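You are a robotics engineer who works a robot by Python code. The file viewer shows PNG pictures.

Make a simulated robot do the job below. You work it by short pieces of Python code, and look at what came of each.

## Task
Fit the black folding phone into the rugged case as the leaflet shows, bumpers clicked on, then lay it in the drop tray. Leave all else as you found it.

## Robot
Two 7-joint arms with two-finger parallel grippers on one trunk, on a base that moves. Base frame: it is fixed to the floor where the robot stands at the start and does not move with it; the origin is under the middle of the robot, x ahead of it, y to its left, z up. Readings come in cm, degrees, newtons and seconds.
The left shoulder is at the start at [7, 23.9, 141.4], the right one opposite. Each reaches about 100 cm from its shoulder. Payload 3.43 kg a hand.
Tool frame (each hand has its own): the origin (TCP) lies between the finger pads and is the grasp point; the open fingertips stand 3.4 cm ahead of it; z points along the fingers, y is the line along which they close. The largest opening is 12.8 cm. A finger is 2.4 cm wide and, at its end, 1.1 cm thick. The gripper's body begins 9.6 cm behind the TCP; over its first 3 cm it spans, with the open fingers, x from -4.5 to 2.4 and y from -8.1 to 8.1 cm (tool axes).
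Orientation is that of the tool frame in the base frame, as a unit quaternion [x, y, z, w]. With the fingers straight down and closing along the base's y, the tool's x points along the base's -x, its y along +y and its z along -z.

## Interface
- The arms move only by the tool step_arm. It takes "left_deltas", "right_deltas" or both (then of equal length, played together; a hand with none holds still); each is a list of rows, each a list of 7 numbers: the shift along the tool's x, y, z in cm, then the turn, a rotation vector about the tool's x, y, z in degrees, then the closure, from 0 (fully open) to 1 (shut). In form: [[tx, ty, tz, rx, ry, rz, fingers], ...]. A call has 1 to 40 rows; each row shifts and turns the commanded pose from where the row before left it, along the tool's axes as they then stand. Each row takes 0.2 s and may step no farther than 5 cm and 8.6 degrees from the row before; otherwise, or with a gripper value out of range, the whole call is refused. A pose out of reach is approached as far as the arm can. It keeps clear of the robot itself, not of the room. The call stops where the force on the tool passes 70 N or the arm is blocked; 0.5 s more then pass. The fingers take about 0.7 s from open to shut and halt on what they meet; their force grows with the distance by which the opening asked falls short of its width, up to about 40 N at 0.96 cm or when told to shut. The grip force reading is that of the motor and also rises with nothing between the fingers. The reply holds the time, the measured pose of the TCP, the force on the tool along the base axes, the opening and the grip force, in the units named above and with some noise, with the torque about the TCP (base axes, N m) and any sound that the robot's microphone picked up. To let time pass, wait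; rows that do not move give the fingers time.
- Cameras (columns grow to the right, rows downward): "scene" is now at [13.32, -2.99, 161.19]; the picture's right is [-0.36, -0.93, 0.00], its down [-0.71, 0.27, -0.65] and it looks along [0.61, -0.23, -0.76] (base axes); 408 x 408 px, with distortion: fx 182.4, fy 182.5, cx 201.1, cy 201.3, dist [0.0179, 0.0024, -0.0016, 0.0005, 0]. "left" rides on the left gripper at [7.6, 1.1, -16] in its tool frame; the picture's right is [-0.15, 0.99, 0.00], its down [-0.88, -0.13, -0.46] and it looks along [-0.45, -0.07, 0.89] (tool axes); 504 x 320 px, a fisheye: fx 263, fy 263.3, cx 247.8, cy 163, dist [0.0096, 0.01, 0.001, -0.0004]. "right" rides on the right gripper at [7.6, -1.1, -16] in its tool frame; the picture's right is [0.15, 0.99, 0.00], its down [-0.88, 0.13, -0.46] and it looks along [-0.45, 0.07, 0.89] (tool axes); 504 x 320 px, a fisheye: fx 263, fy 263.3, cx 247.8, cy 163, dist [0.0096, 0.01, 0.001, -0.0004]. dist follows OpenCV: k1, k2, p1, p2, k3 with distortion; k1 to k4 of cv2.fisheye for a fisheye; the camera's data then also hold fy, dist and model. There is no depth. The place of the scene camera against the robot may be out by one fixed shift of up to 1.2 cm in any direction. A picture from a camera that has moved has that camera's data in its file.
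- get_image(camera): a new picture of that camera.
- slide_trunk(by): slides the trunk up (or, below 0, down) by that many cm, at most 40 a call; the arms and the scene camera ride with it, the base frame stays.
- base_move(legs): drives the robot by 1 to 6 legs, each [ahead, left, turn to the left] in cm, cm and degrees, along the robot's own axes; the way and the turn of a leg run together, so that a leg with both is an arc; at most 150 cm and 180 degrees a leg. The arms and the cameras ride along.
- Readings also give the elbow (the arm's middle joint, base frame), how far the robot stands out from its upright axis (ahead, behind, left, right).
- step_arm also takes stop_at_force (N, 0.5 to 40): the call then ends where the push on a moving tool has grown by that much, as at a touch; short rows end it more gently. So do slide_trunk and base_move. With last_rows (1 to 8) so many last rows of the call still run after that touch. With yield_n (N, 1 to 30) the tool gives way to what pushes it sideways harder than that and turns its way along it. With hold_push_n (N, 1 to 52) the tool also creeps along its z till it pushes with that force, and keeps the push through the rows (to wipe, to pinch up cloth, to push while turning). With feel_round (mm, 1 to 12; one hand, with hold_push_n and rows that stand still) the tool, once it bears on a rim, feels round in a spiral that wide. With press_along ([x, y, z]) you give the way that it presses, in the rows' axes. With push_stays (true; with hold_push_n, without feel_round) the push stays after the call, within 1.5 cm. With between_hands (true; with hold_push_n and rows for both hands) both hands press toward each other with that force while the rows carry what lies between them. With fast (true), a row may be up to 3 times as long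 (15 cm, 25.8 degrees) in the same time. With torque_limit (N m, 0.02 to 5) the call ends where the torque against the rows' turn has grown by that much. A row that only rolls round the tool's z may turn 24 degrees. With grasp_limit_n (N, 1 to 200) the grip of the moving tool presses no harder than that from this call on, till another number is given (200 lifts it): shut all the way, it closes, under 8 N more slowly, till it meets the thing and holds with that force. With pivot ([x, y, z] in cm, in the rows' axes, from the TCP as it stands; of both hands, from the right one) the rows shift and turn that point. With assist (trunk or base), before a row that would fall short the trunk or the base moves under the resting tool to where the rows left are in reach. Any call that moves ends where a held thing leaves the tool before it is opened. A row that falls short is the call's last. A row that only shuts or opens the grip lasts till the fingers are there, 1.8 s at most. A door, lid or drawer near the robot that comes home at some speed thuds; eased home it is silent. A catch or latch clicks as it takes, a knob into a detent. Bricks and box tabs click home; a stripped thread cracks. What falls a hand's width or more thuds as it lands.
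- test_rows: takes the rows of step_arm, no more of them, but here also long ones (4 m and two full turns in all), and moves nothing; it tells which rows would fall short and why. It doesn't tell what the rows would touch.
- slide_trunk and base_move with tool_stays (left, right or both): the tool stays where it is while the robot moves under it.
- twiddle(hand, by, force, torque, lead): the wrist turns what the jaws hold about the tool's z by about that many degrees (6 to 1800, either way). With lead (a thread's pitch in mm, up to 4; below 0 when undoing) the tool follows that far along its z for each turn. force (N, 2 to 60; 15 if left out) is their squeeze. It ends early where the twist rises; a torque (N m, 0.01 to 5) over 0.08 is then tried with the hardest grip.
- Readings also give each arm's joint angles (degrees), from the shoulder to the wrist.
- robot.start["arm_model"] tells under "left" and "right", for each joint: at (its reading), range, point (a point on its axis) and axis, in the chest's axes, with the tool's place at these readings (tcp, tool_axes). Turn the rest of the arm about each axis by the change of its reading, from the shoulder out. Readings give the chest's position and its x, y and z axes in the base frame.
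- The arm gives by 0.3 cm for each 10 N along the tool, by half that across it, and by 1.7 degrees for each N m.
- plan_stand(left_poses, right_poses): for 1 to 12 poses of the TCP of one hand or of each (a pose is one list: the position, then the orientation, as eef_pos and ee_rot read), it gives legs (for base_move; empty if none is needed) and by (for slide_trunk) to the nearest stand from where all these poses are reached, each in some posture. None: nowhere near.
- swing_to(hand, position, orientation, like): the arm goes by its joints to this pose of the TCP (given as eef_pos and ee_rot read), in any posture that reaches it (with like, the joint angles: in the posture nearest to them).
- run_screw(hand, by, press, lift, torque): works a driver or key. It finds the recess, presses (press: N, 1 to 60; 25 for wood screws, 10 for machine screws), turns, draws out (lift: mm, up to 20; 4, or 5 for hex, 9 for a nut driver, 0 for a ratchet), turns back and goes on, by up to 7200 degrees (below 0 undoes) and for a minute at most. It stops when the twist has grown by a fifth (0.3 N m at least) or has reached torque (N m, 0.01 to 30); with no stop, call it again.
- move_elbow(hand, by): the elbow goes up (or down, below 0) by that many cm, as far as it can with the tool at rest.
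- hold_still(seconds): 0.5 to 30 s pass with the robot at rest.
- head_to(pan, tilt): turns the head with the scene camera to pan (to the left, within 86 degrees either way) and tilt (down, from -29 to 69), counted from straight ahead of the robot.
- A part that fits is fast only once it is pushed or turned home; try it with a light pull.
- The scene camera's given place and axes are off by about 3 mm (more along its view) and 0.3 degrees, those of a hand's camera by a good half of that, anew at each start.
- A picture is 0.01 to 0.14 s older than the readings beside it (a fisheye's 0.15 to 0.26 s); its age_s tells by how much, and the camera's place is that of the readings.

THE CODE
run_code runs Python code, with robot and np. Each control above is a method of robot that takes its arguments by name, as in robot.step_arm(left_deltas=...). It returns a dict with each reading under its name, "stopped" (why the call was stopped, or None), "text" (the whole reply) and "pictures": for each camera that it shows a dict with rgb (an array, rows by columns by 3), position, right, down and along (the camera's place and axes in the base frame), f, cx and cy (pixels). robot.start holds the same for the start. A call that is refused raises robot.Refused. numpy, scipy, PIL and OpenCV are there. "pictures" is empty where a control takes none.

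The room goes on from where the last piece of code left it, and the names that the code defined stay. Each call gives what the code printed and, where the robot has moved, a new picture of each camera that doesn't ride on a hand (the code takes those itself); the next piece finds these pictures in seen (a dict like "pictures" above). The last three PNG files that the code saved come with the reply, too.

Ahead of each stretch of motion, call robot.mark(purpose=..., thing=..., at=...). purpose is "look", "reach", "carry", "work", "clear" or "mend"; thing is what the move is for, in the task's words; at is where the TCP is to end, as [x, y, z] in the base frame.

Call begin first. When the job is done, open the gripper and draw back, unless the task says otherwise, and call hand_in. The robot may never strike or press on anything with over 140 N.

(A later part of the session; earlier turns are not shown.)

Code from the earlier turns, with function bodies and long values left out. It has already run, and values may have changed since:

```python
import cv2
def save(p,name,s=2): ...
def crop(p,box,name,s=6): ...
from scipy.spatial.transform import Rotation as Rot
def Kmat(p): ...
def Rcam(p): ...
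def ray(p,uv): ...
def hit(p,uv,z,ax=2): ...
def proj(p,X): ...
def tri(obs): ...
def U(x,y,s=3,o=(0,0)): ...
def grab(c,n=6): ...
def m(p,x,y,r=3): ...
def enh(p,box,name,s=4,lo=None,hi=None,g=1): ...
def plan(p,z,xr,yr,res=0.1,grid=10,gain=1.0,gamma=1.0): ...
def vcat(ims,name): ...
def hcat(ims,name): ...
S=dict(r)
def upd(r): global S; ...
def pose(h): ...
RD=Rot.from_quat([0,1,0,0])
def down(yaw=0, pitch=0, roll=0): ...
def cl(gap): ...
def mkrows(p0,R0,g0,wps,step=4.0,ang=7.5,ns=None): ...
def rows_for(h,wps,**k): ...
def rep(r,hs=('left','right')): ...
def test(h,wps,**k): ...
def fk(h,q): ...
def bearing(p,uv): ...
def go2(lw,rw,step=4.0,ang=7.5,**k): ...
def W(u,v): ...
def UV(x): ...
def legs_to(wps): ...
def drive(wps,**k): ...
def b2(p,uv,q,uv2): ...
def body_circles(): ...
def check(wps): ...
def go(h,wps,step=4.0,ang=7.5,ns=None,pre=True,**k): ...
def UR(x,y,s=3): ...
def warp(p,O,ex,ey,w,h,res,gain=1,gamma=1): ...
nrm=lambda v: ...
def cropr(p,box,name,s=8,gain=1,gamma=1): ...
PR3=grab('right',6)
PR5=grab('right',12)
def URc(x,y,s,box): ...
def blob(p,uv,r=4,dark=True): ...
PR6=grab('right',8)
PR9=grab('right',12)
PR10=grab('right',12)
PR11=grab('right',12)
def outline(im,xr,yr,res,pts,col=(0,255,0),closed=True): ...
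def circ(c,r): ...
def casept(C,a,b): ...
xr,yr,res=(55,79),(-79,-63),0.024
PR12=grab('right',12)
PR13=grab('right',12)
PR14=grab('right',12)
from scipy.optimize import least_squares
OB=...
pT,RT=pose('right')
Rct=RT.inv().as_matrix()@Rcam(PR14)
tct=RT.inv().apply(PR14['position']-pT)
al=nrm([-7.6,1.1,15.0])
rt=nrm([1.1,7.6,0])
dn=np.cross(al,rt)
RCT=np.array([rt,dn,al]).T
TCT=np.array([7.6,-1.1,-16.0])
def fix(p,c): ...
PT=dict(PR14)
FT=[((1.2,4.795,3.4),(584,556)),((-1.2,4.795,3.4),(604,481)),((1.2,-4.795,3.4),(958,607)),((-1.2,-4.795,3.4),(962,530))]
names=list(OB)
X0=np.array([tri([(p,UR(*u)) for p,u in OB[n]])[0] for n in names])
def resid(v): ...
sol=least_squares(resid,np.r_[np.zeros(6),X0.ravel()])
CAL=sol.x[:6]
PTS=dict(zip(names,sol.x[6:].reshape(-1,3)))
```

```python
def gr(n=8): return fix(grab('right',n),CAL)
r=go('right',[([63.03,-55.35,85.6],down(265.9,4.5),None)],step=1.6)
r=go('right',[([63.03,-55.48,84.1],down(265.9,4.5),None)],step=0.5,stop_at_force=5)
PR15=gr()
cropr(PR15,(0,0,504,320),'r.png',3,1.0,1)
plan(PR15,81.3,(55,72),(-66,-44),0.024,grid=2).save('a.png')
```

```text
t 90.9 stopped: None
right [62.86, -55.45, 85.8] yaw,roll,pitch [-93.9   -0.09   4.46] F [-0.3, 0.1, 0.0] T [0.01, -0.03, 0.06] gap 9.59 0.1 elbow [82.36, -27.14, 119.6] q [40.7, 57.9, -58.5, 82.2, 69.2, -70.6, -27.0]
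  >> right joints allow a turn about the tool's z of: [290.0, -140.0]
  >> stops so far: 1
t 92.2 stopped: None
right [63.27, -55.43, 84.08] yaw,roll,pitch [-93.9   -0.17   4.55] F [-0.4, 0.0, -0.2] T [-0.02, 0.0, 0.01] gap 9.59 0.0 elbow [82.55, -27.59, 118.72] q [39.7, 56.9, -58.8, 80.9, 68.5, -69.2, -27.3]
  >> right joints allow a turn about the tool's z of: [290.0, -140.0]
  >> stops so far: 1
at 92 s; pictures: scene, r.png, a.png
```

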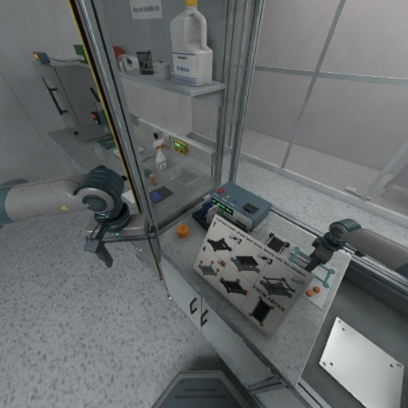

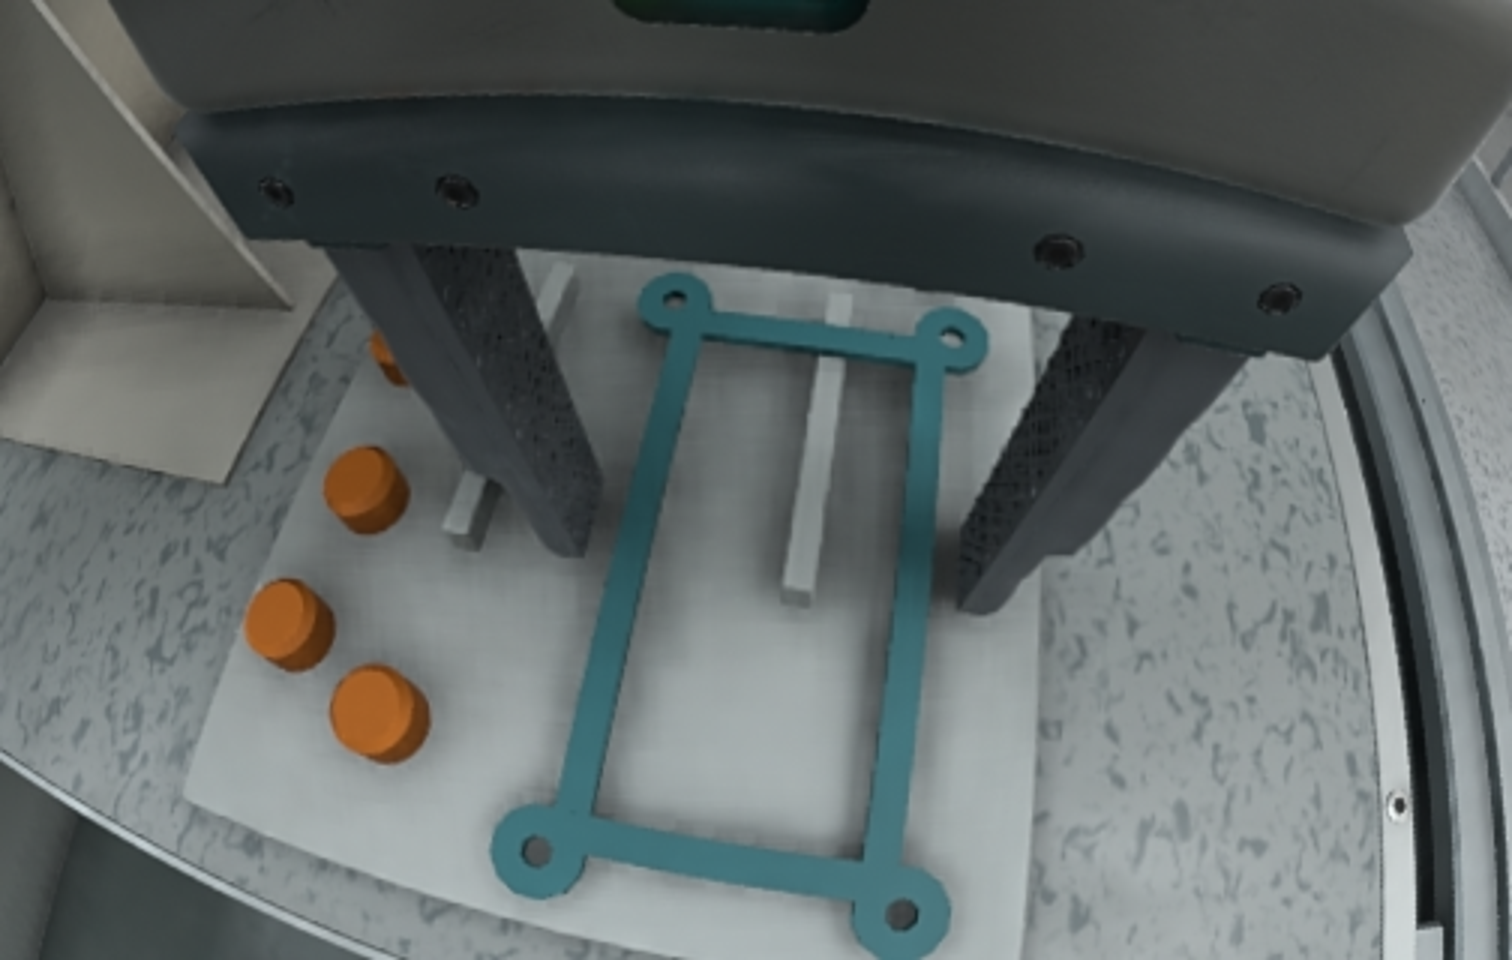

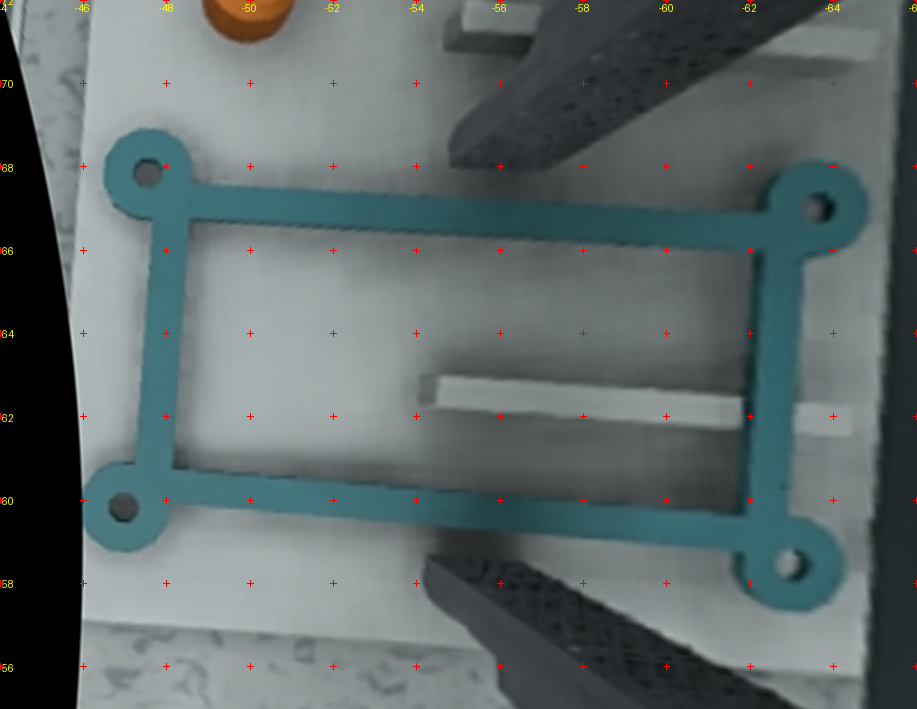

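```python
r=go('right',[(None,None,cl(8.4)),(None,None,cl(7.9)),(None,None,1.0)],pre=False,grasp_limit_n=20)
robot.mark(purpose="carry", thing="frame of the rugged case", at=[65.6,-71.4,85.3])
if 7<r['right_finger_gap']<8.2:
    r=go('right',[([63.3,-56,88.5],down(264,3),None)],step=2.3)
PR16=gr()
cropr(PR16,(0,0,504,320),'r.png',3,1.0,1)
```

```text
t 94.4 stopped: None
right [63.37, -55.55, 84.1] yaw,roll,pitch [-94.37   0.19   4.86] F [-0.7, 0.3, 1.2] T [-0.02, 0.07, -0.04] gap 7.82 19.1 elbow [82.66, -27.71, 118.84] q [39.6, 56.8, -58.6, 80.6, 68.9, -69.1, -27.3]
  >> left_mean force: [-0.01, -0.03, 0.05]
  >> right_mean force: [-0.04, 0.07, 0.82]
  >> right joints allow a turn about the tool's z of: [290.0, -140.0]
  >> stops so far: 1
t 95.5 stopped: None
right [63.05, -56.0, 88.42] yaw,roll,pitch [-95.67   0.07   3.  ] F [0.4, -0.2, 0.6] T [0.01, -0.04, 0.0] gap 7.82 18.7 elbow [81.94, -27.33, 120.72] q [42.7, 58.3, -57.9, 84.7, 69.0, -75.3, -23.3]
  >> right joints allow a turn about the tool's z of: [200.0, -150.0]
  >> stops so far: 1
at 95 s; pictures: scene, r.png
```

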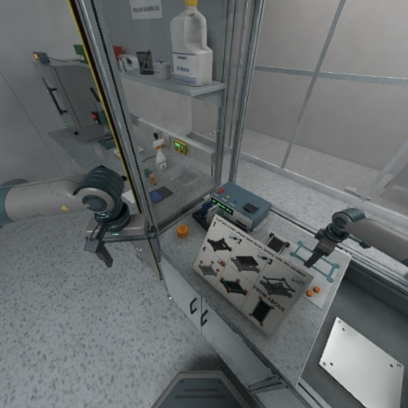

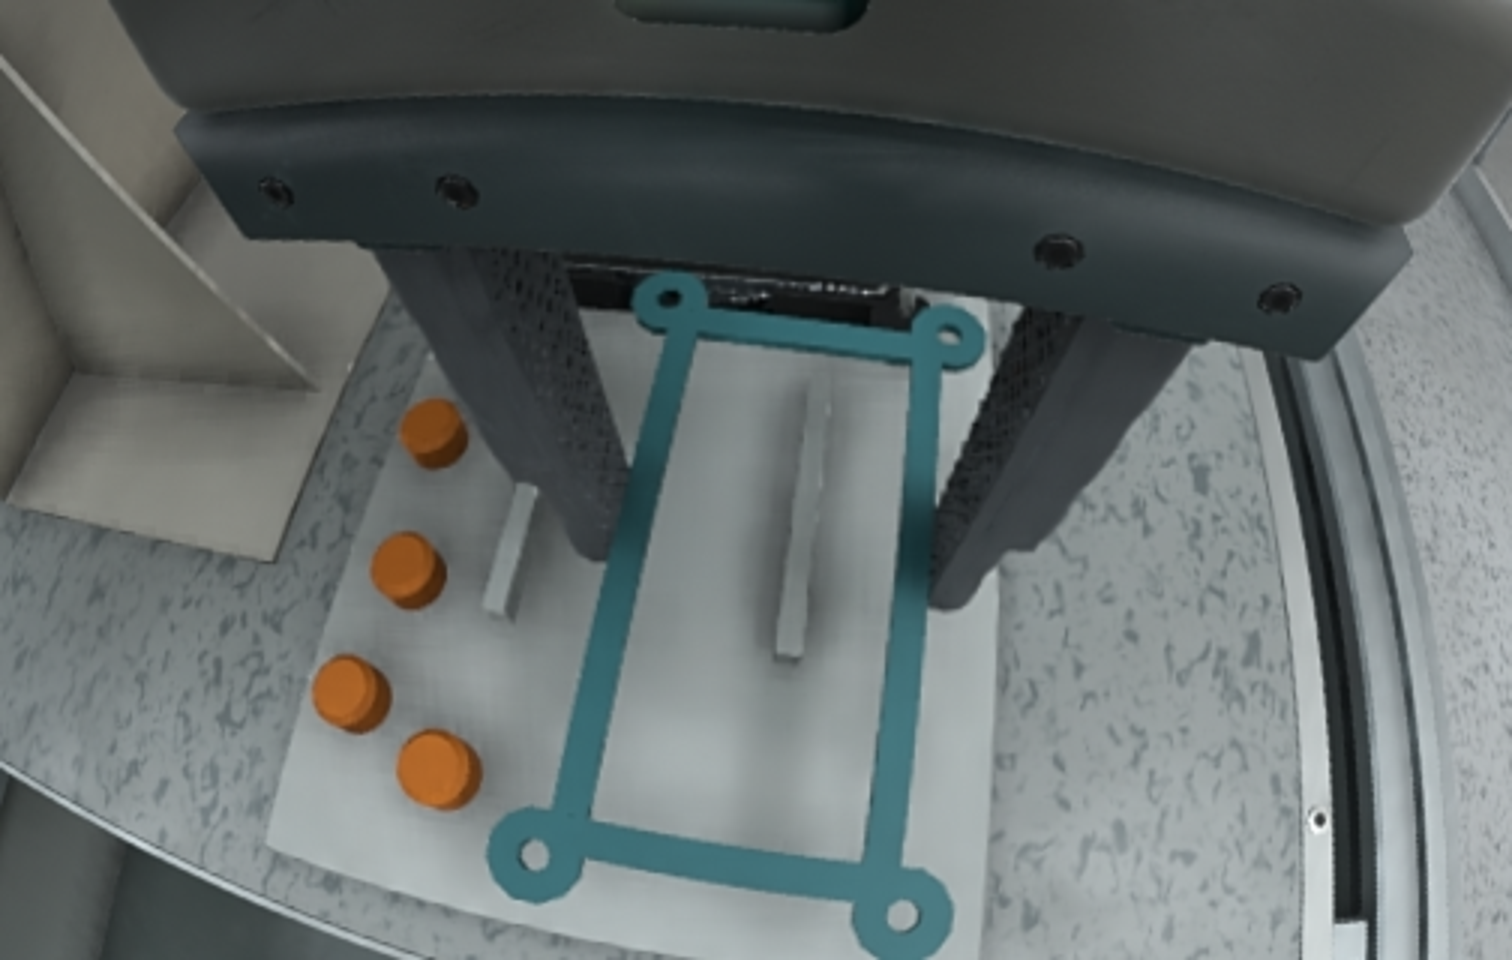

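```python
PTC=fix(PT,CAL)
PA,PB=7.8,4.155
def pnp(p,model,uvs,x0):
    f=lambda v:(proj(p,Rot.from_rotvec(np.radians(v[3:])).apply(model)+v[:3])-np.array(uvs)).ravel()
    s=least_squares(f,x0);return s.x,np.abs(s.fun).max()
MF=np.array([[PA,PB,0],[PA,-PB,0],[-PA,-PB,0],[-PA,PB,0]])
HOL=[UR(535,854),UR(902,914),UR(949,334),UR(669,297)]
FR,e=pnp(PTC,MF,HOL,[0.8,0,2.8,0,0,0]);print('frame in tool',FR,e)
q=fix(PR13,CAL)
pins=[UR(597,817),UR(886,862),UR(929,390),UR(694,360)]
c,e=pnp(q,MF*[1,-1,1],pins,[66.3,-71.4,82,0,0,-4.5]);print('case',c,e)
print(hit(q,pins,82.1))
CASE=(c[0],c[1],180+c[5])
a=plan(q,c[2],xr,yr,res,grid=2,gain=1.3,gamma=.6)
for sa in (1,-1):
    for sb in (1,-1): outline(a,xr,yr,res,circ(casept(CASE,sa*PA,sb*PB),1.1))
a.save('a.png')
```

```text
frame in tool [ 0.9   0.07  2.59 -0.61 -0.15  0.02] 0.08316113346219822
case [ 66.22 -71.59  82.03  -0.09   0.2   -4.33] 0.16883506743312182
[[ 73.68 -76.3   82.1 ]
 [ 74.31 -68.05  82.1 ]
 [ 58.8  -66.86  82.1 ]
 [ 58.16 -75.16  82.1 ]]
at 95 s; pictures: a.png
```

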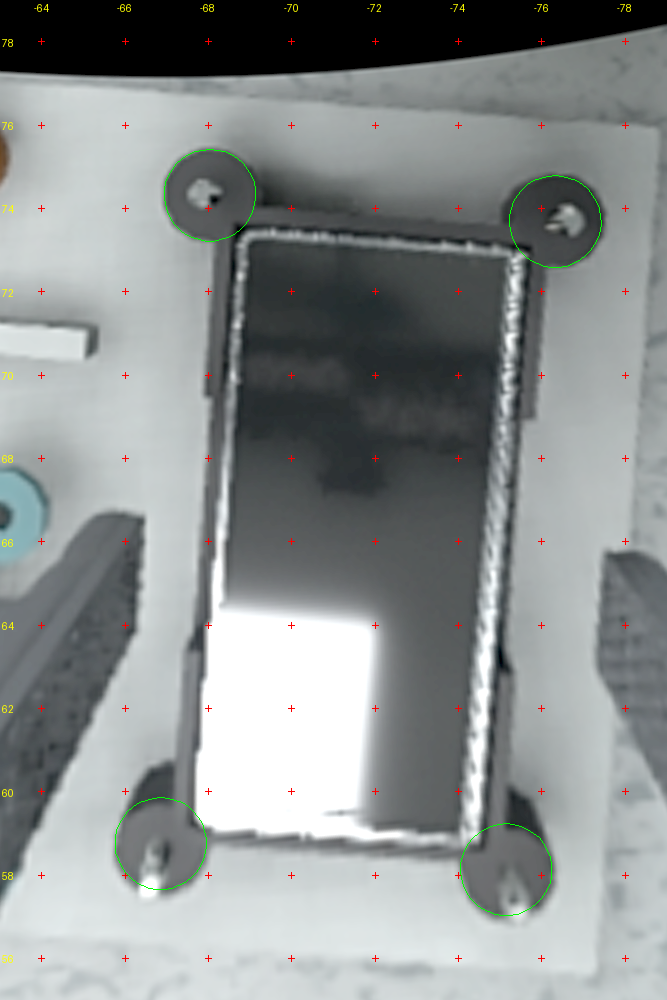

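```python
r=go('right',[([65.33,-71.3,88.6],down(175.67),None),([65.33,-71.45,87.8],None,None)])
PR17=gr(10)
def casefit_img(q,z,CASE):
    a=plan(q,z,xr,yr,res,grid=2,gain=1.3,gamma=.6)
    for sa in (1,-1):
        for sb in (1,-1): outline(a,xr,yr,res,circ(casept(CASE,sa*PA,sb*PB),1.1))
    return a
def tool_from(q):
    Rt=Rcam(q)@Rcam(PTC).T;return q['position']-Rt@PTC['position'],Rt
def holes_world(q):
    t,Rt=tool_from(q);return (Rot.from_rotvec(np.radians(FR[3:])).apply(MF)+FR[:3])@Rt.T+t
H=holes_world(PR17);print(H,H.mean(0))
yr=(-79.5,-63.5)
hcat([casefit_img(PR17,82.03,CASE),casefit_img(PR17,H[:,2].mean(),CASE)],'a.png')
cropr(PR17,(0,0,504,320),'r.png',3,1.2,.7)
```

```text
t 98.6 stopped: None
right [65.54, -71.61, 87.91] yaw,roll,pitch [175.64   0.01   0.34] F [-1.0, 0.1, -2.3] T [0.03, -0.06, 0.02] gap 7.82 19.0 elbow [82.1, -41.54, 114.62] q [46.5, 37.4, -52.3, 75.4, 55.7, -88.0, 70.7]
  >> right joints allow a turn about the tool's z of: [170.0, -250.0]
  >> stops so far: 1
[[ 73.74 -76.34  85.21]
 [ 74.34 -68.06  85.11]
 [ 58.78 -66.94  85.26]
 [ 58.18 -75.23  85.36]] [ 66.26 -71.64  85.24]
at 99 s; pictures: scene, a.png, r.png
```

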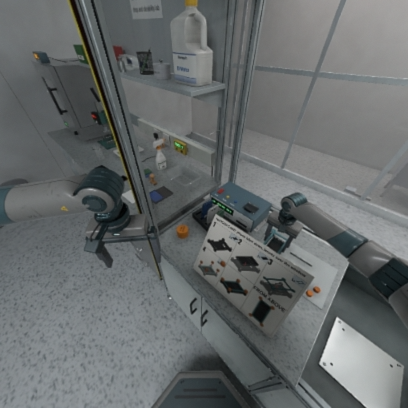

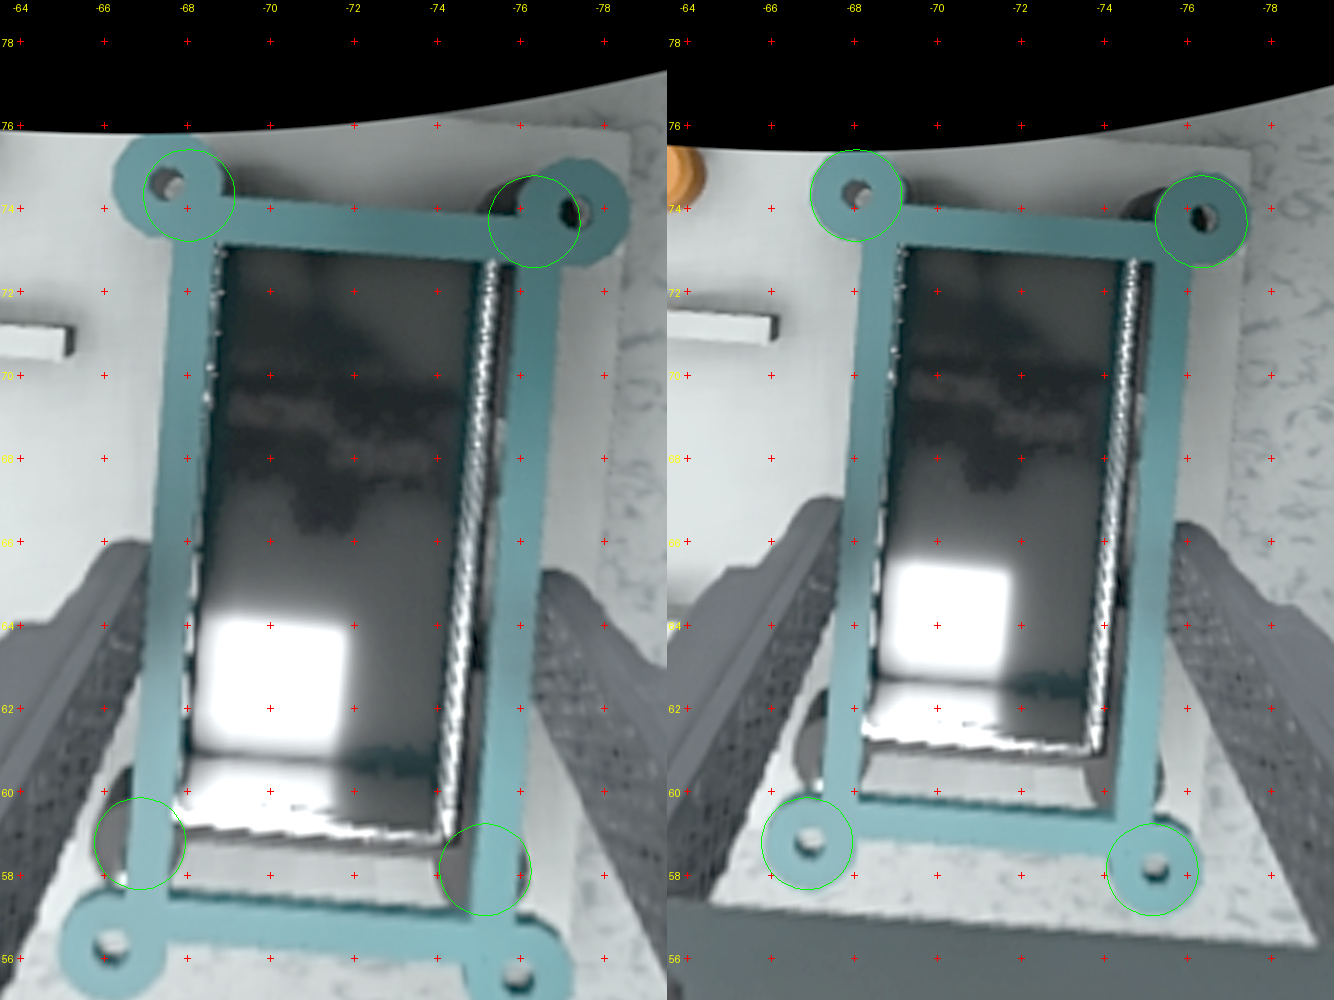

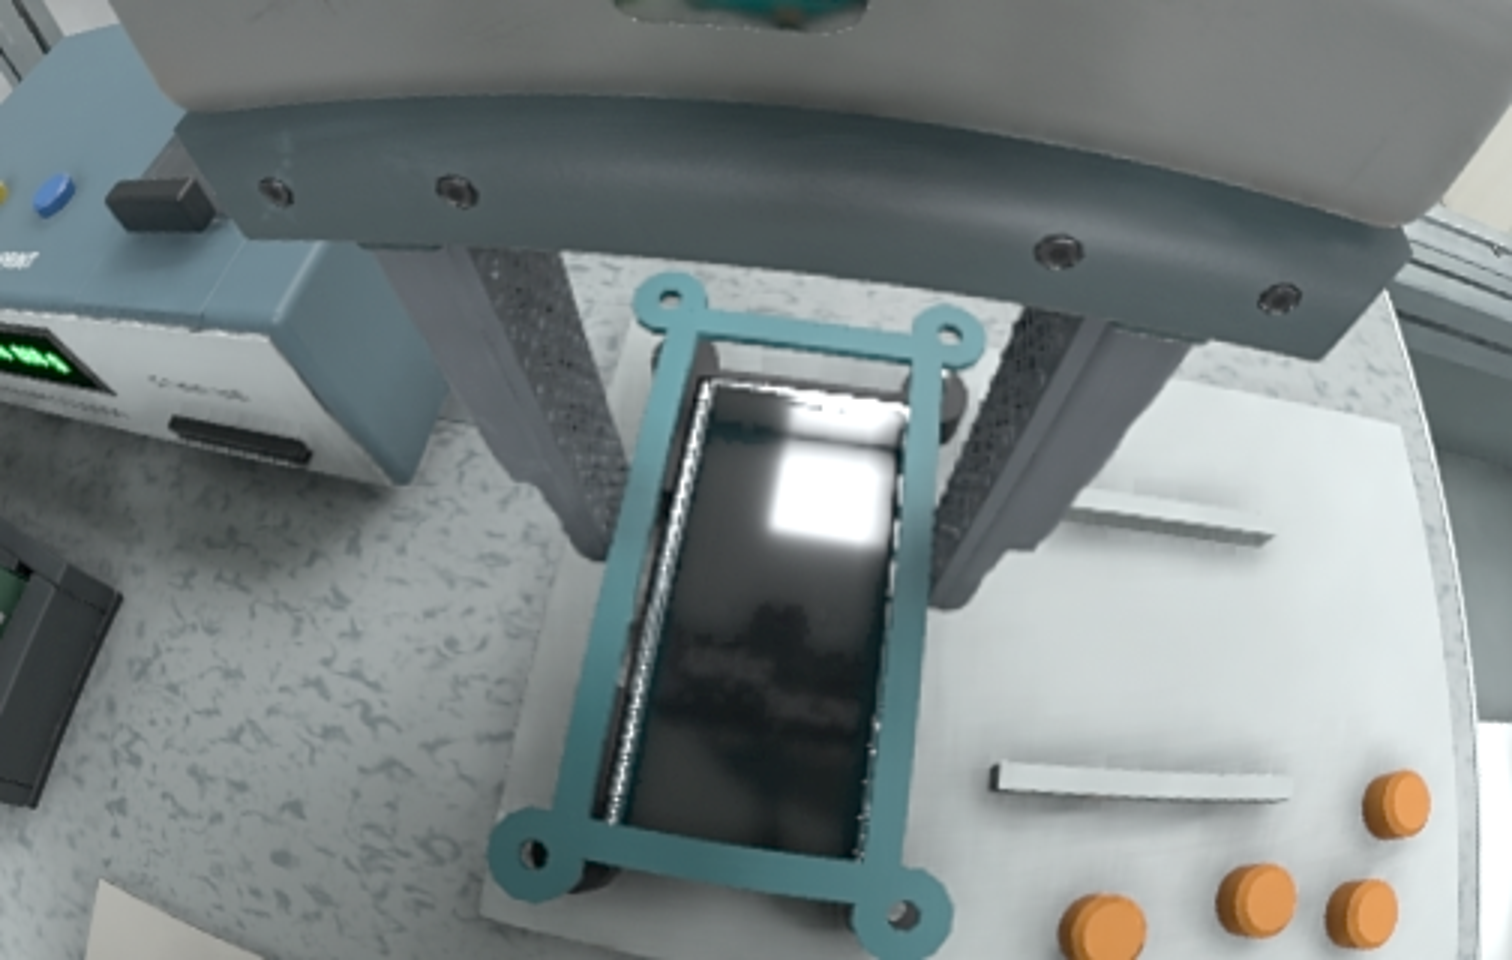

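```python
def rel(h,d,R=None,g=None,**k):
    p,_=pose(h);return go(h,[(p+np.array(d,float),R,g)],**k)
r=rel('right',[-0.05,0.05,-1.2],down(175.6,0,0),step=0.4,stop_at_force=3)
PR18=gr(10);H=holes_world(PR18);print(H,H.mean(0))
hcat([casefit_img(PR18,82.03,CASE),casefit_img(PR18,H[:,2].mean(),CASE)],'a.png')
```

```text
t 100.4 stopped: None
right [65.44, -71.62, 86.43] yaw,roll,pitch [175.53  -0.12  -0.11] F [-0.4, -0.6, -0.5] T [0.0, 0.03, 0.01] gap 7.82 18.4 elbow [82.41, -42.14, 114.09] q [46.2, 36.6, -52.5, 73.2, 55.4, -87.0, 69.9]
  >> right joints allow a turn about the tool's z of: [170.0, -250.0]
  >> stops so far: 1
[[ 73.64 -76.5   84.  ]
 [ 74.28 -68.22  83.96]
 [ 58.73 -67.02  84.01]
 [ 58.09 -75.3   84.05]] [ 66.18 -71.76  84.01]
at 100 s; pictures: scene, a.png
```

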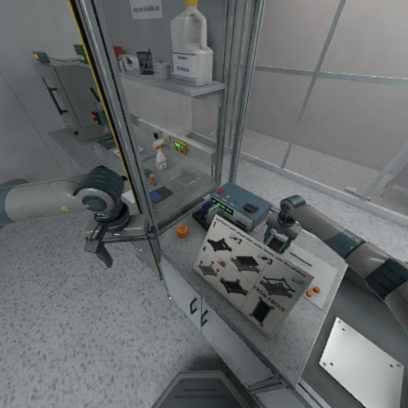

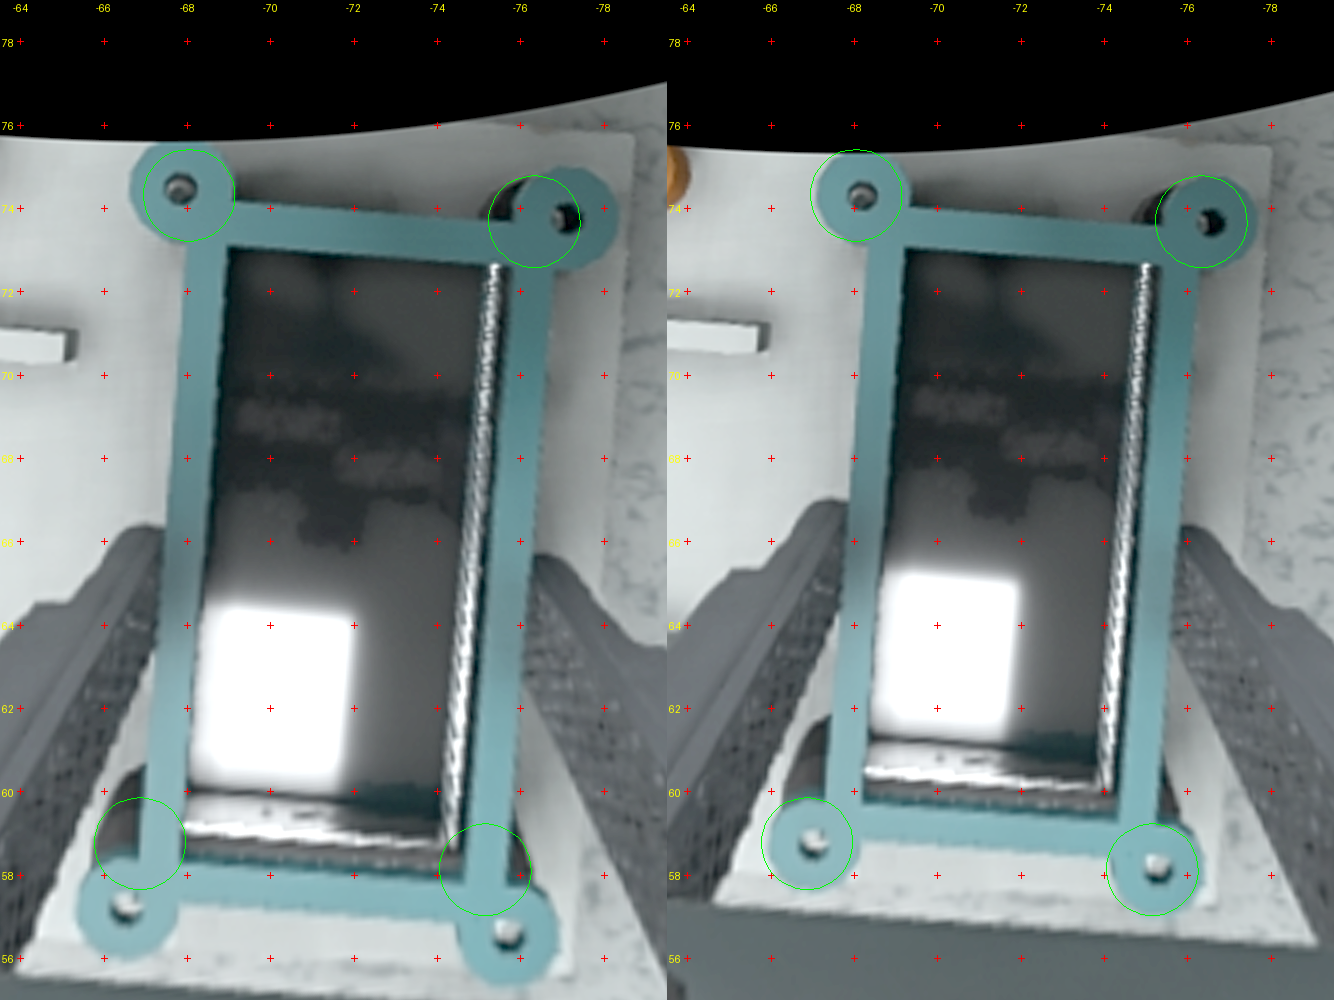

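```python
p,_=pose('right')
r=go('right',[(p+[0,0.07,-0.2],None,None),(p+[0,0.07,-2.1],None,None)],step=0.2,stop_at_force=5)
PR19=gr(10);H=holes_world(PR19);print(H,H.mean(0))
casefit_img(PR19,H[:,2].mean(),CASE).save('a.png')
cropr(PR19,(130,70,370,320),'r.png',4,1.2,.7)
```

```text
t 103.3 stopped: stopped in row 12 (right hand): the force on the tool changed by as much as was asked; the commanded pose now lies on the row's line, as far along as the tool got
right [65.33, -71.35, 85.29] yaw,roll,pitch [175.64  -0.22   0.35] F [0.0, -0.4, 0.7] T [-0.05, 0.08, 0.04] gap 7.82 18.7 elbow [82.52, -41.86, 113.6] q [45.3, 36.2, -52.6, 72.1, 54.5, -85.4, 69.3]
  >> right joints allow a turn about the tool's z of: [170.0, -250.0]
  >> stops so far: 1
  >> stopped in row 12 (right hand): the force on the tool changed by as much as was asked; the commanded pose now lies on the row's line, as far along as the tool got
[[ 73.54 -76.27  82.5 ]
 [ 74.15 -67.98  82.44]
 [ 58.6  -66.83  82.61]
 [ 57.99 -75.12  82.67]] [ 66.07 -71.55  82.55]
at 103 s; pictures: scene, a.png, r.png
```

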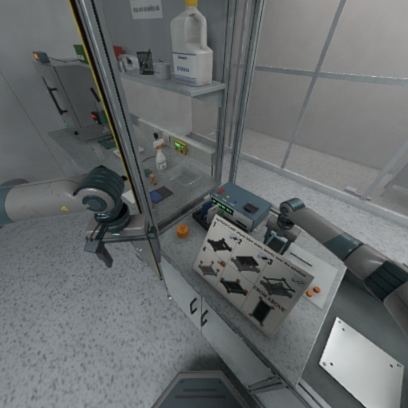

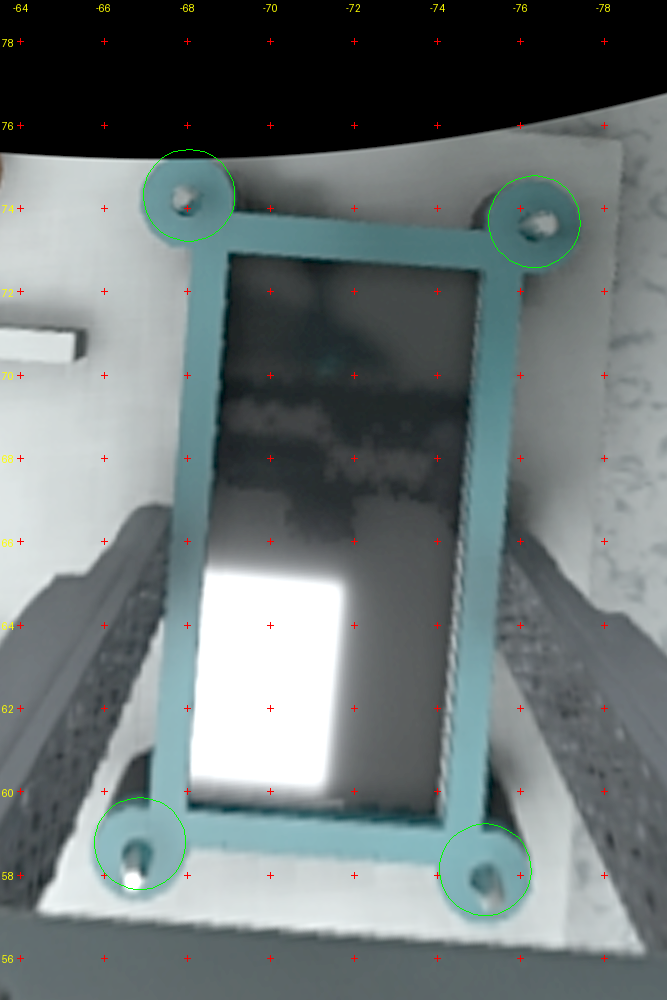

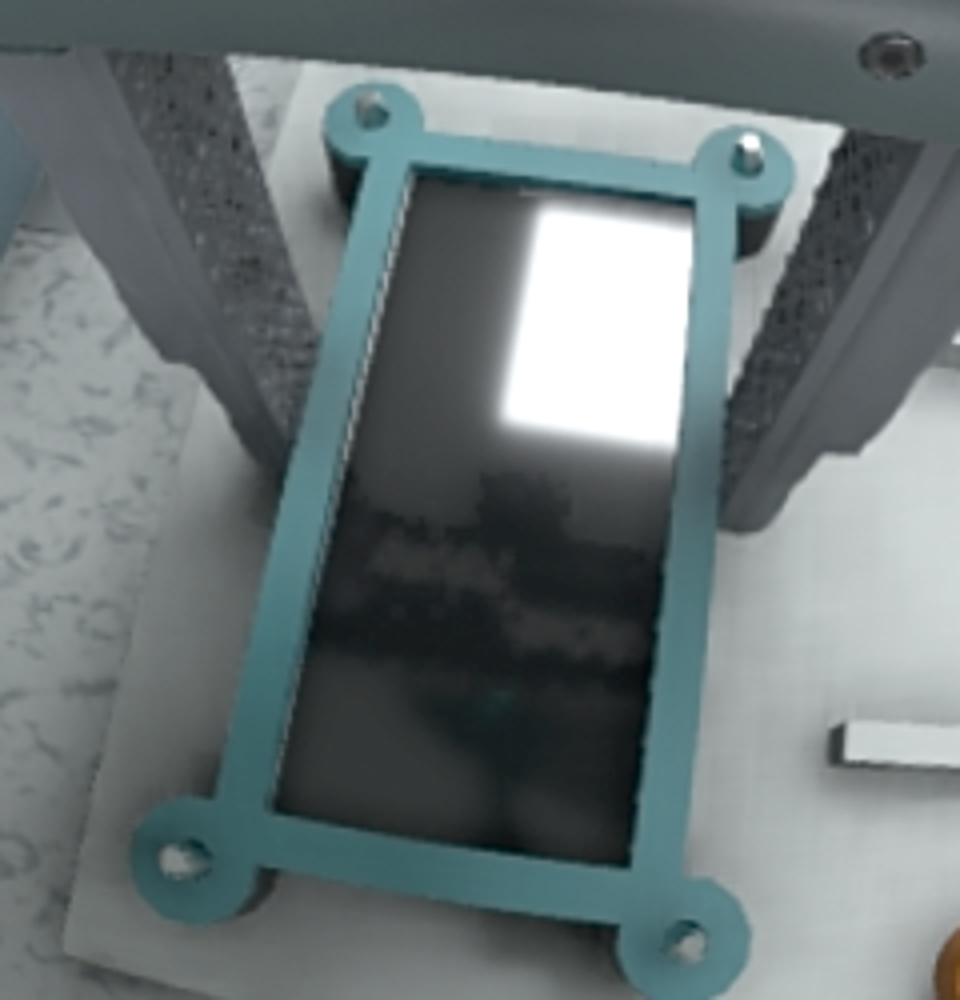

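```python
robot.mark(purpose="clear", thing="frame of the rugged case", at=[65.4,-71.4,89])
r=go('right',[(None,None,cl(9.2))],pre=False)
robot.mark(purpose="reach", thing="first bumper", at=[72.36,-49.93,84.0])
r=go('right',[([65.6,-71.3,88.8],None,None)],step=2)
PR20=gr(10)
r=go('right',[([71.8,-52,88],down(176),cl(3.8)),([72.36,-49.93,85.8],None,None)])
PR21=gr(10)
cropr(PR20,(0,0,504,320),'r.png',3,1.2,.7)
cropr(PR21,(0,0,504,320),'r2.png',3,1.2,.7)
```

```text
t 103.8 stopped: None
right [65.31, -71.31, 85.27] yaw,roll,pitch [175.53   0.    -0.  ] F [0.4, 0.7, 0.2] T [0.0, -0.01, -0.02] gap 9.23 0.1 elbow [82.43, -41.89, 113.54] q [45.3, 36.3, -52.4, 71.8, 54.9, -85.3, 68.9]
  >> left_mean force: [0.02, 0.31, 0.0]
  >> right_mean force: [-0.19, -0.09, 0.17]
  >> right joints allow a turn about the tool's z of: [170.0, -250.0]
  >> stops so far: 1
t 104.8 stopped: None
right [65.6, -71.33, 88.83] yaw,roll,pitch [175.53   0.23  -0.01] F [-0.1, -0.5, -0.5] T [0.01, 0.02, 0.0] gap 9.23 0.0 elbow [81.81, -41.5, 114.64] q [46.4, 38.0, -51.2, 76.9, 56.1, -89.5, 71.2]
  >> right joints allow a turn about the tool's z of: [170.0, -250.0]
  >> stops so far: 1
t 106.9 stopped: None
right [72.36, -50.0, 85.92] yaw,roll,pitch [175.76  -0.24  -0.34] F [-0.5, -0.2, 0.2] T [-0.02, 0.0, 0.0] gap 4.21 0.0 elbow [86.51, -20.52, 119.18] q [23.2, 64.0, -46.6, 101.7, 61.6, -76.3, 74.2]
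  >> right joints allow a turn about the tool's z of: [140.0, -250.0]
  >> stops so far: 1
at 107 s; pictures: scene, r.png, r2.png
```

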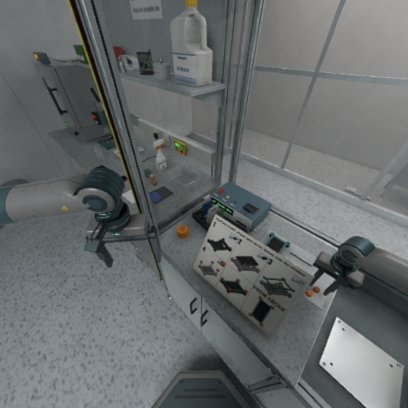

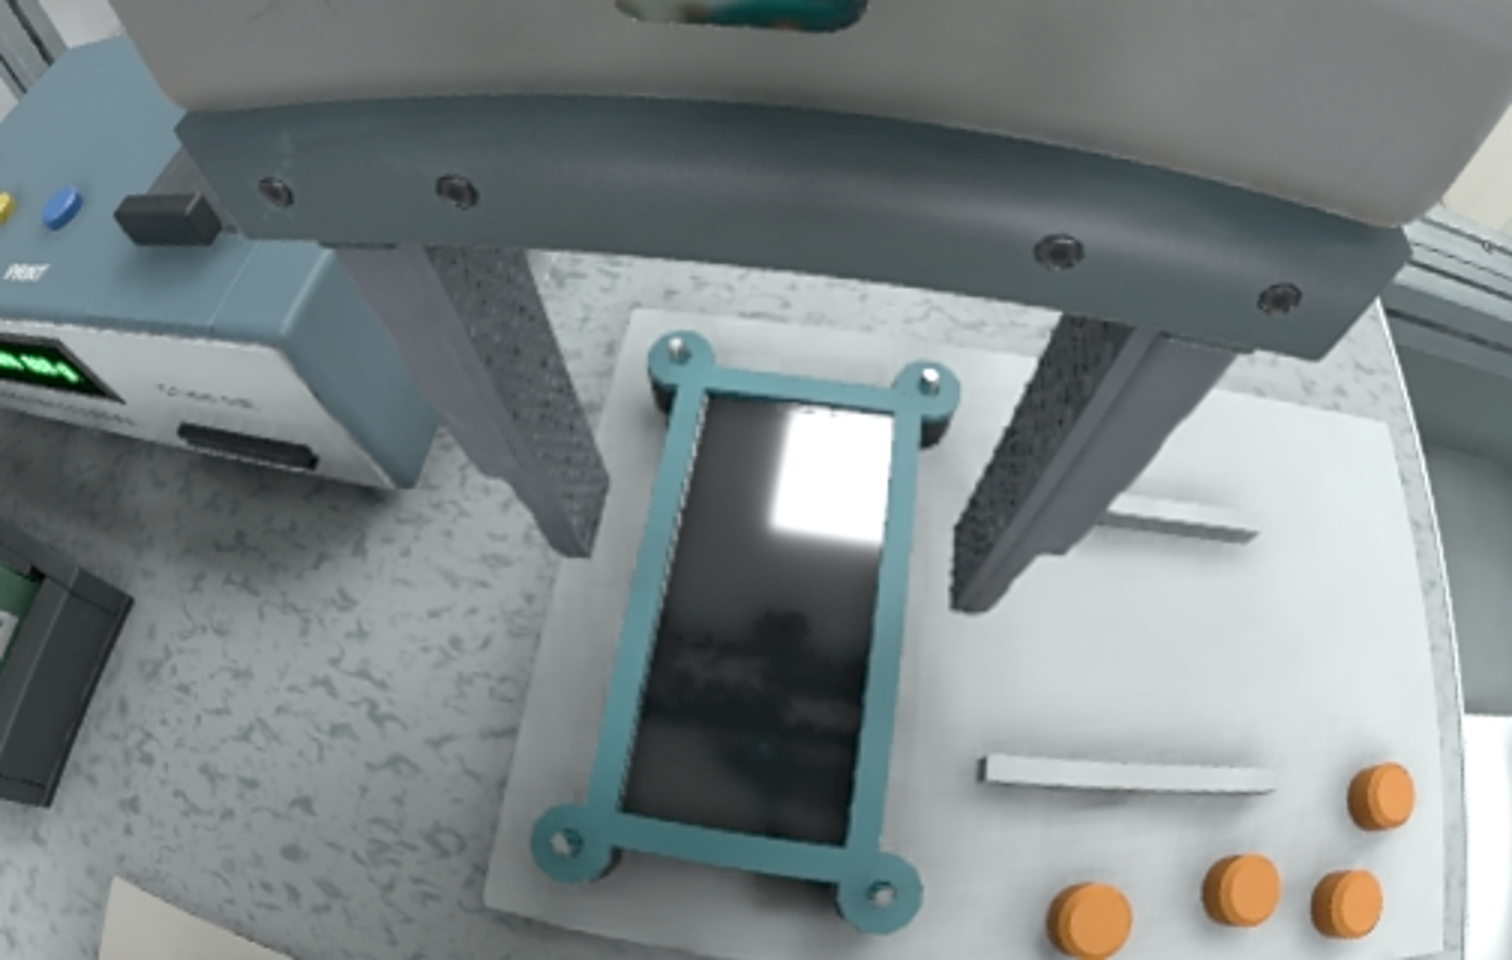

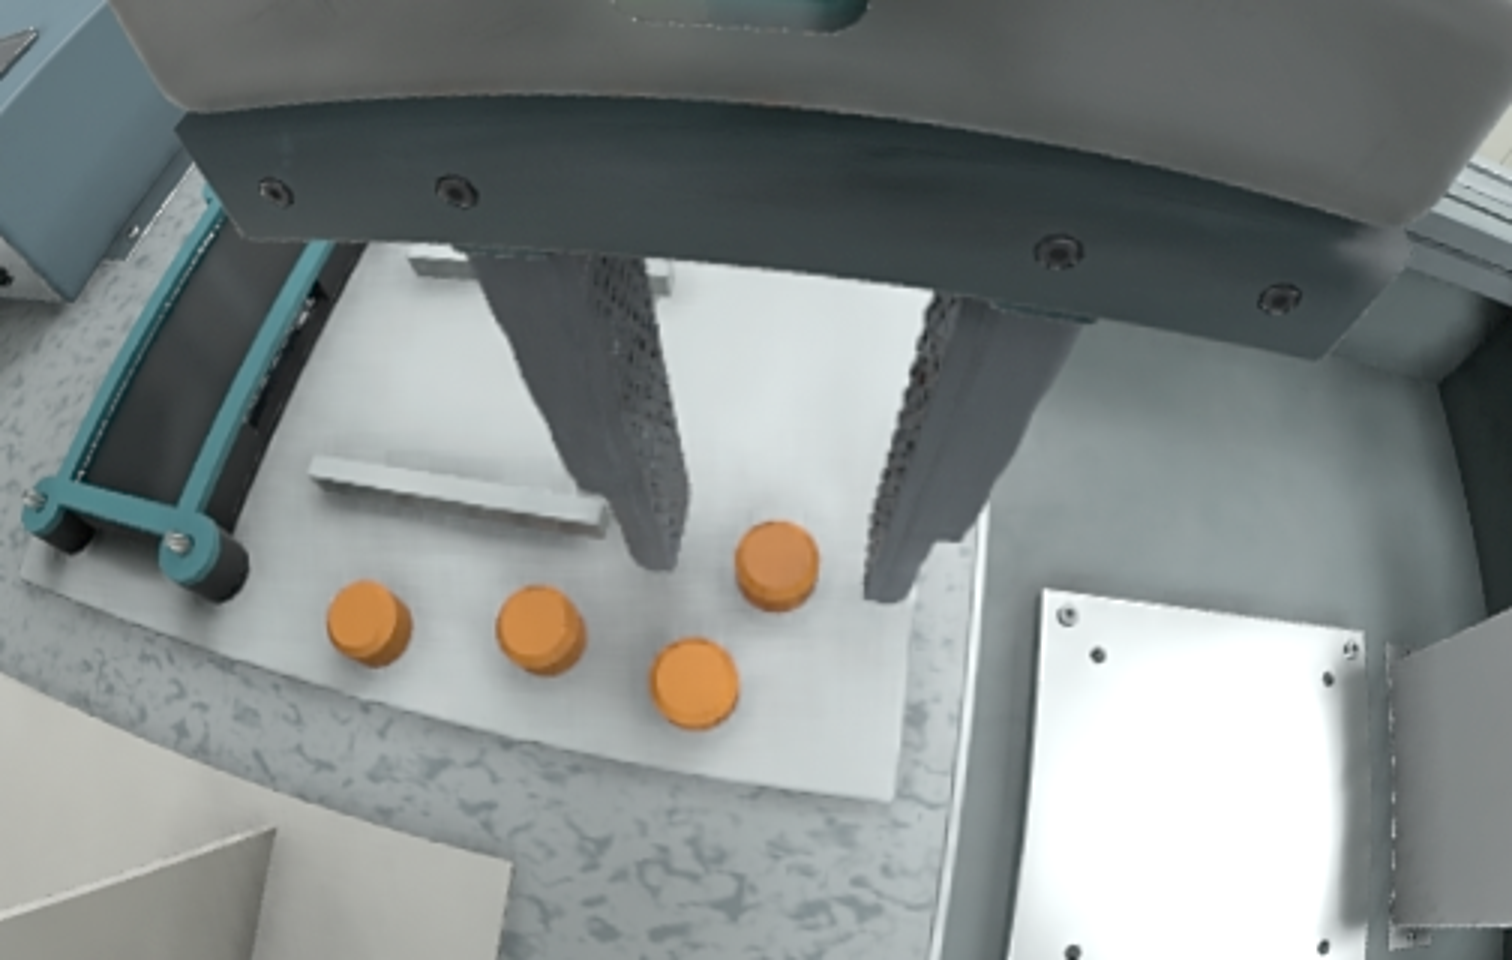

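```python
from scipy.spatial import ConvexHull
def orange_contour(q,uv,s=6,r=26):
    x0,y0=int(uv[0])-r,int(uv[1])-r
    pad=np.pad(q['rgb'],((40,40),(40,40),(0,0)),mode='edge')
    a=pad[y0+40:y0+40+2*r,x0+40:x0+40+2*r].astype(np.float32)
    a=cv2.resize(a,None,fx=s,fy=s,interpolation=cv2.INTER_CUBIC);o=a[...,0]-a[...,2]
    c=o[r*s-20:r*s+20,r*s-20:r*s+20].mean()
    m=(o>0.38*c).astype(np.uint8);n,l=cv2.connectedComponents(m);m=(l==l[r*s,r*s]).astype(np.uint8)
    ct=max(cv2.findContours(m,cv2.RETR_EXTERNAL,cv2.CHAIN_APPROX_NONE)[0],key=len)[:,0,:][::4]
    return (ct+.5)/s-.5+[x0,y0]
ANG=np.linspace(0,2*np.pi,48,endpoint=False)
def cyl_pts(c,R,h,ch=0.15,up=1):
    return np.concatenate([np.c_[c[0]+r*np.cos(ANG),c[1]+r*np.sin(ANG),np.full(48,c[2]+up*z)] for r,z in ((R,0),(R,h-ch),(R-ch,h))])
def sil_res(q,ct,P):
    E=ConvexHull(proj(q,P)).equations;return (ct@E[:,:2].T+E[:,2]).max(1)
BP={'b1':np.array([75.3,-61.4]),'b2':PTS['b2'][:2],'b3':PTS['b3'][:2],'b4':PTS['b4'][:2]}
ZM=80.3
for nm,q in (('21',PR21),('16',PR16),('15',PR15),('13',fix(PR13,CAL))):
    for b in BP:
        if nm=='15' and b=='b1':continue
        ct=orange_contour(q,proj(q,[*BP[b],81]))
        s=least_squares(lambda v:sil_res(q,ct,cyl_pts([v[0],v[1],ZM],v[2],v[3])),[*BP[b],1.07,1.3],loss='soft_l1',f_scale=0.3)
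        print(nm,b,s.x,np.sqrt(np.mean(s.fun**2)).round(2))
print(tool_from(PR21)[0])
cropr(PR21,(0,140,110,220),'a.png',10,1.2,.7)
```

```text
21 b1 [ 75.27 -61.56   1.12   1.26] 0.25
21 b2 [ 74.78 -56.23   1.13   1.2 ] 0.2
21 b3 [ 75.78 -51.84   1.17   0.99] 0.12
21 b4 [ 72.3  -49.93   1.15   1.24] 0.2
16 b1 [ 75.62 -61.68   1.17   1.23] 0.18
16 b2 [ 75.15 -56.29   1.14   1.21] 0.26
16 b3 [ 76.15 -51.85   1.13   1.29] 0.25
16 b4 [ 72.65 -49.94   1.15   1.22] 0.14
15 b2 [ 75.08 -56.3    1.11   1.3 ] 0.21
15 b3 [ 76.09 -51.93   1.1    1.31] 0.28
15 b4 [ 72.64 -50.1    1.12   1.24] 0.23
13 b1 [ 75.37 -61.11   1.18   0.6 ] 0.28
13 b2 [ 74.84 -55.69   1.16   0.84] 0.33
13 b3 [ 75.89 -51.34   1.15   1.03] 0.22
13 b4 [ 72.31 -49.38   1.14   0.98] 0.31
[ 72.28 -49.98  85.79]
at 107 s; pictures: a.png
```

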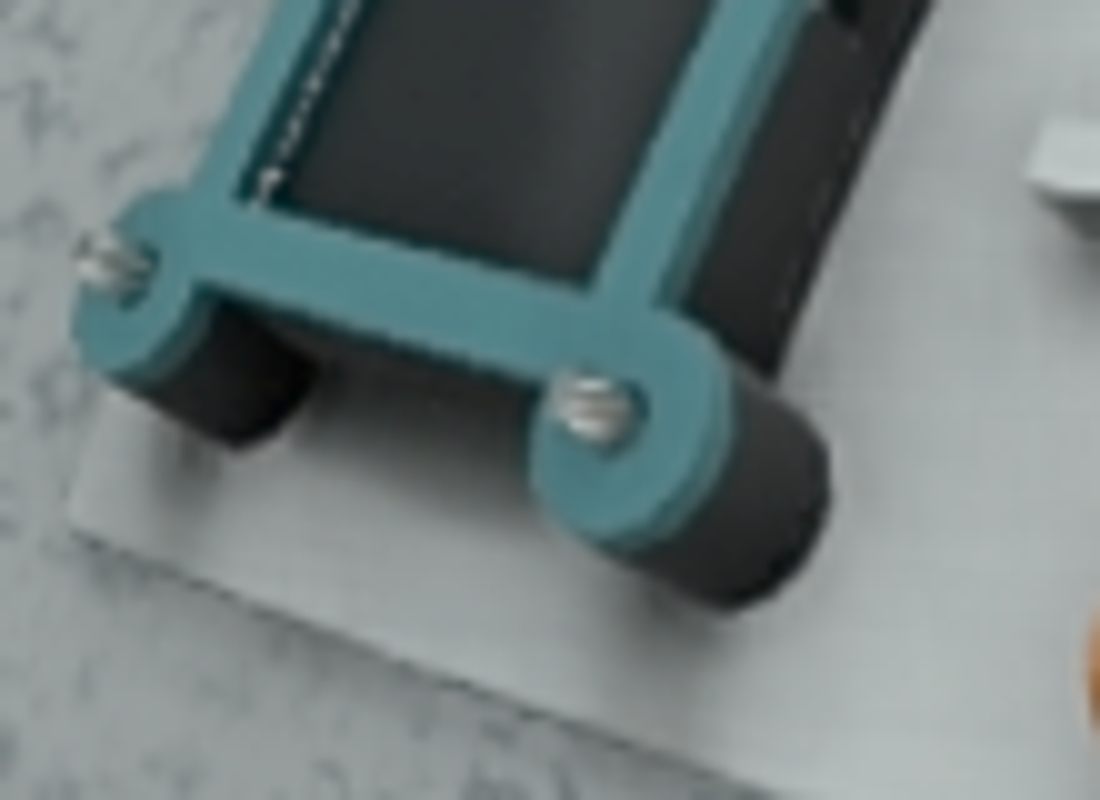

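```python
r=go('right',[([72.42,-49.95,84.02],down(175.8),cl(3.2))],step=0.5,stop_at_force=4)
r=go('right',[(None,None,1.0)],pre=False,grasp_limit_n=200)
PR22=gr(8);print(tool_from(PR22)[0])
robot.mark(purpose="carry", thing="first bumper", at=[58.1,-75.15,86.1])
if 1.7<r['right_finger_gap']<2.5:
    r=go('right',[([71.8,-50.8,88.3],None,None),([59.5,-73.5,89.3],None,None),([58.1,-75.15,88.6],None,None)])
PR23=gr(10)
cropr(PR23,(0,0,504,320),'r.png',3,1.2,.7)
hcat([cropr(PR22,(215,130,305,230),None,7,1.2,.7),cropr(PR23,(215,130,305,230),None,7,1.2,.7)],'a.png')
```

```text
t 108.1 stopped: None
right [72.47, -49.95, 83.87] yaw,roll,pitch [175.76  -0.34   0.24] F [-0.1, 1.9, 2.3] T [-0.04, 0.0, 0.0] gap 3.26 0.1 elbow [86.76, -20.87, 118.38] q [22.3, 62.8, -47.1, 100.1, 59.8, -74.7, 74.0]
  >> right joints allow a turn about the tool's z of: [240.0, -250.0]
  >> stops so far: 1
t 108.6 stopped: None
right [72.46, -49.99, 83.88] yaw,roll,pitch [175.76  -0.22   0.24] F [0.5, -0.4, 3.4] T [-0.05, -0.02, 0.01] gap 2.18 39.8 elbow [86.76, -20.87, 118.38] q [22.3, 62.8, -47.1, 100.0, 60.0, -74.6, 73.8]
  >> left_mean force: [0.35, 0.13, 0.11]
  >> right_mean force: [0.38, -0.54, 2.87]
  >> right joints allow a turn about the tool's z of: [240.0, -250.0]
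  >> stops so far: 1
[ 72.44 -49.97  83.98]
t 111.3 stopped: None
right [58.31, -75.18, 88.8] yaw,roll,pitch [175.87  -0.45   0.36] F [-0.2, 0.3, 1.0] T [0.0, -0.04, -0.03] gap 2.18 39.7 elbow [80.84, -50.12, 117.19] q [55.6, 28.3, -51.5, 50.7, 54.1, -85.3, 57.1]
  >> right joints allow a turn about the tool's z of: [120.0, -230.0]
  >> stops so far: 1
at 111 s; pictures: scene, r.png, a.png
```

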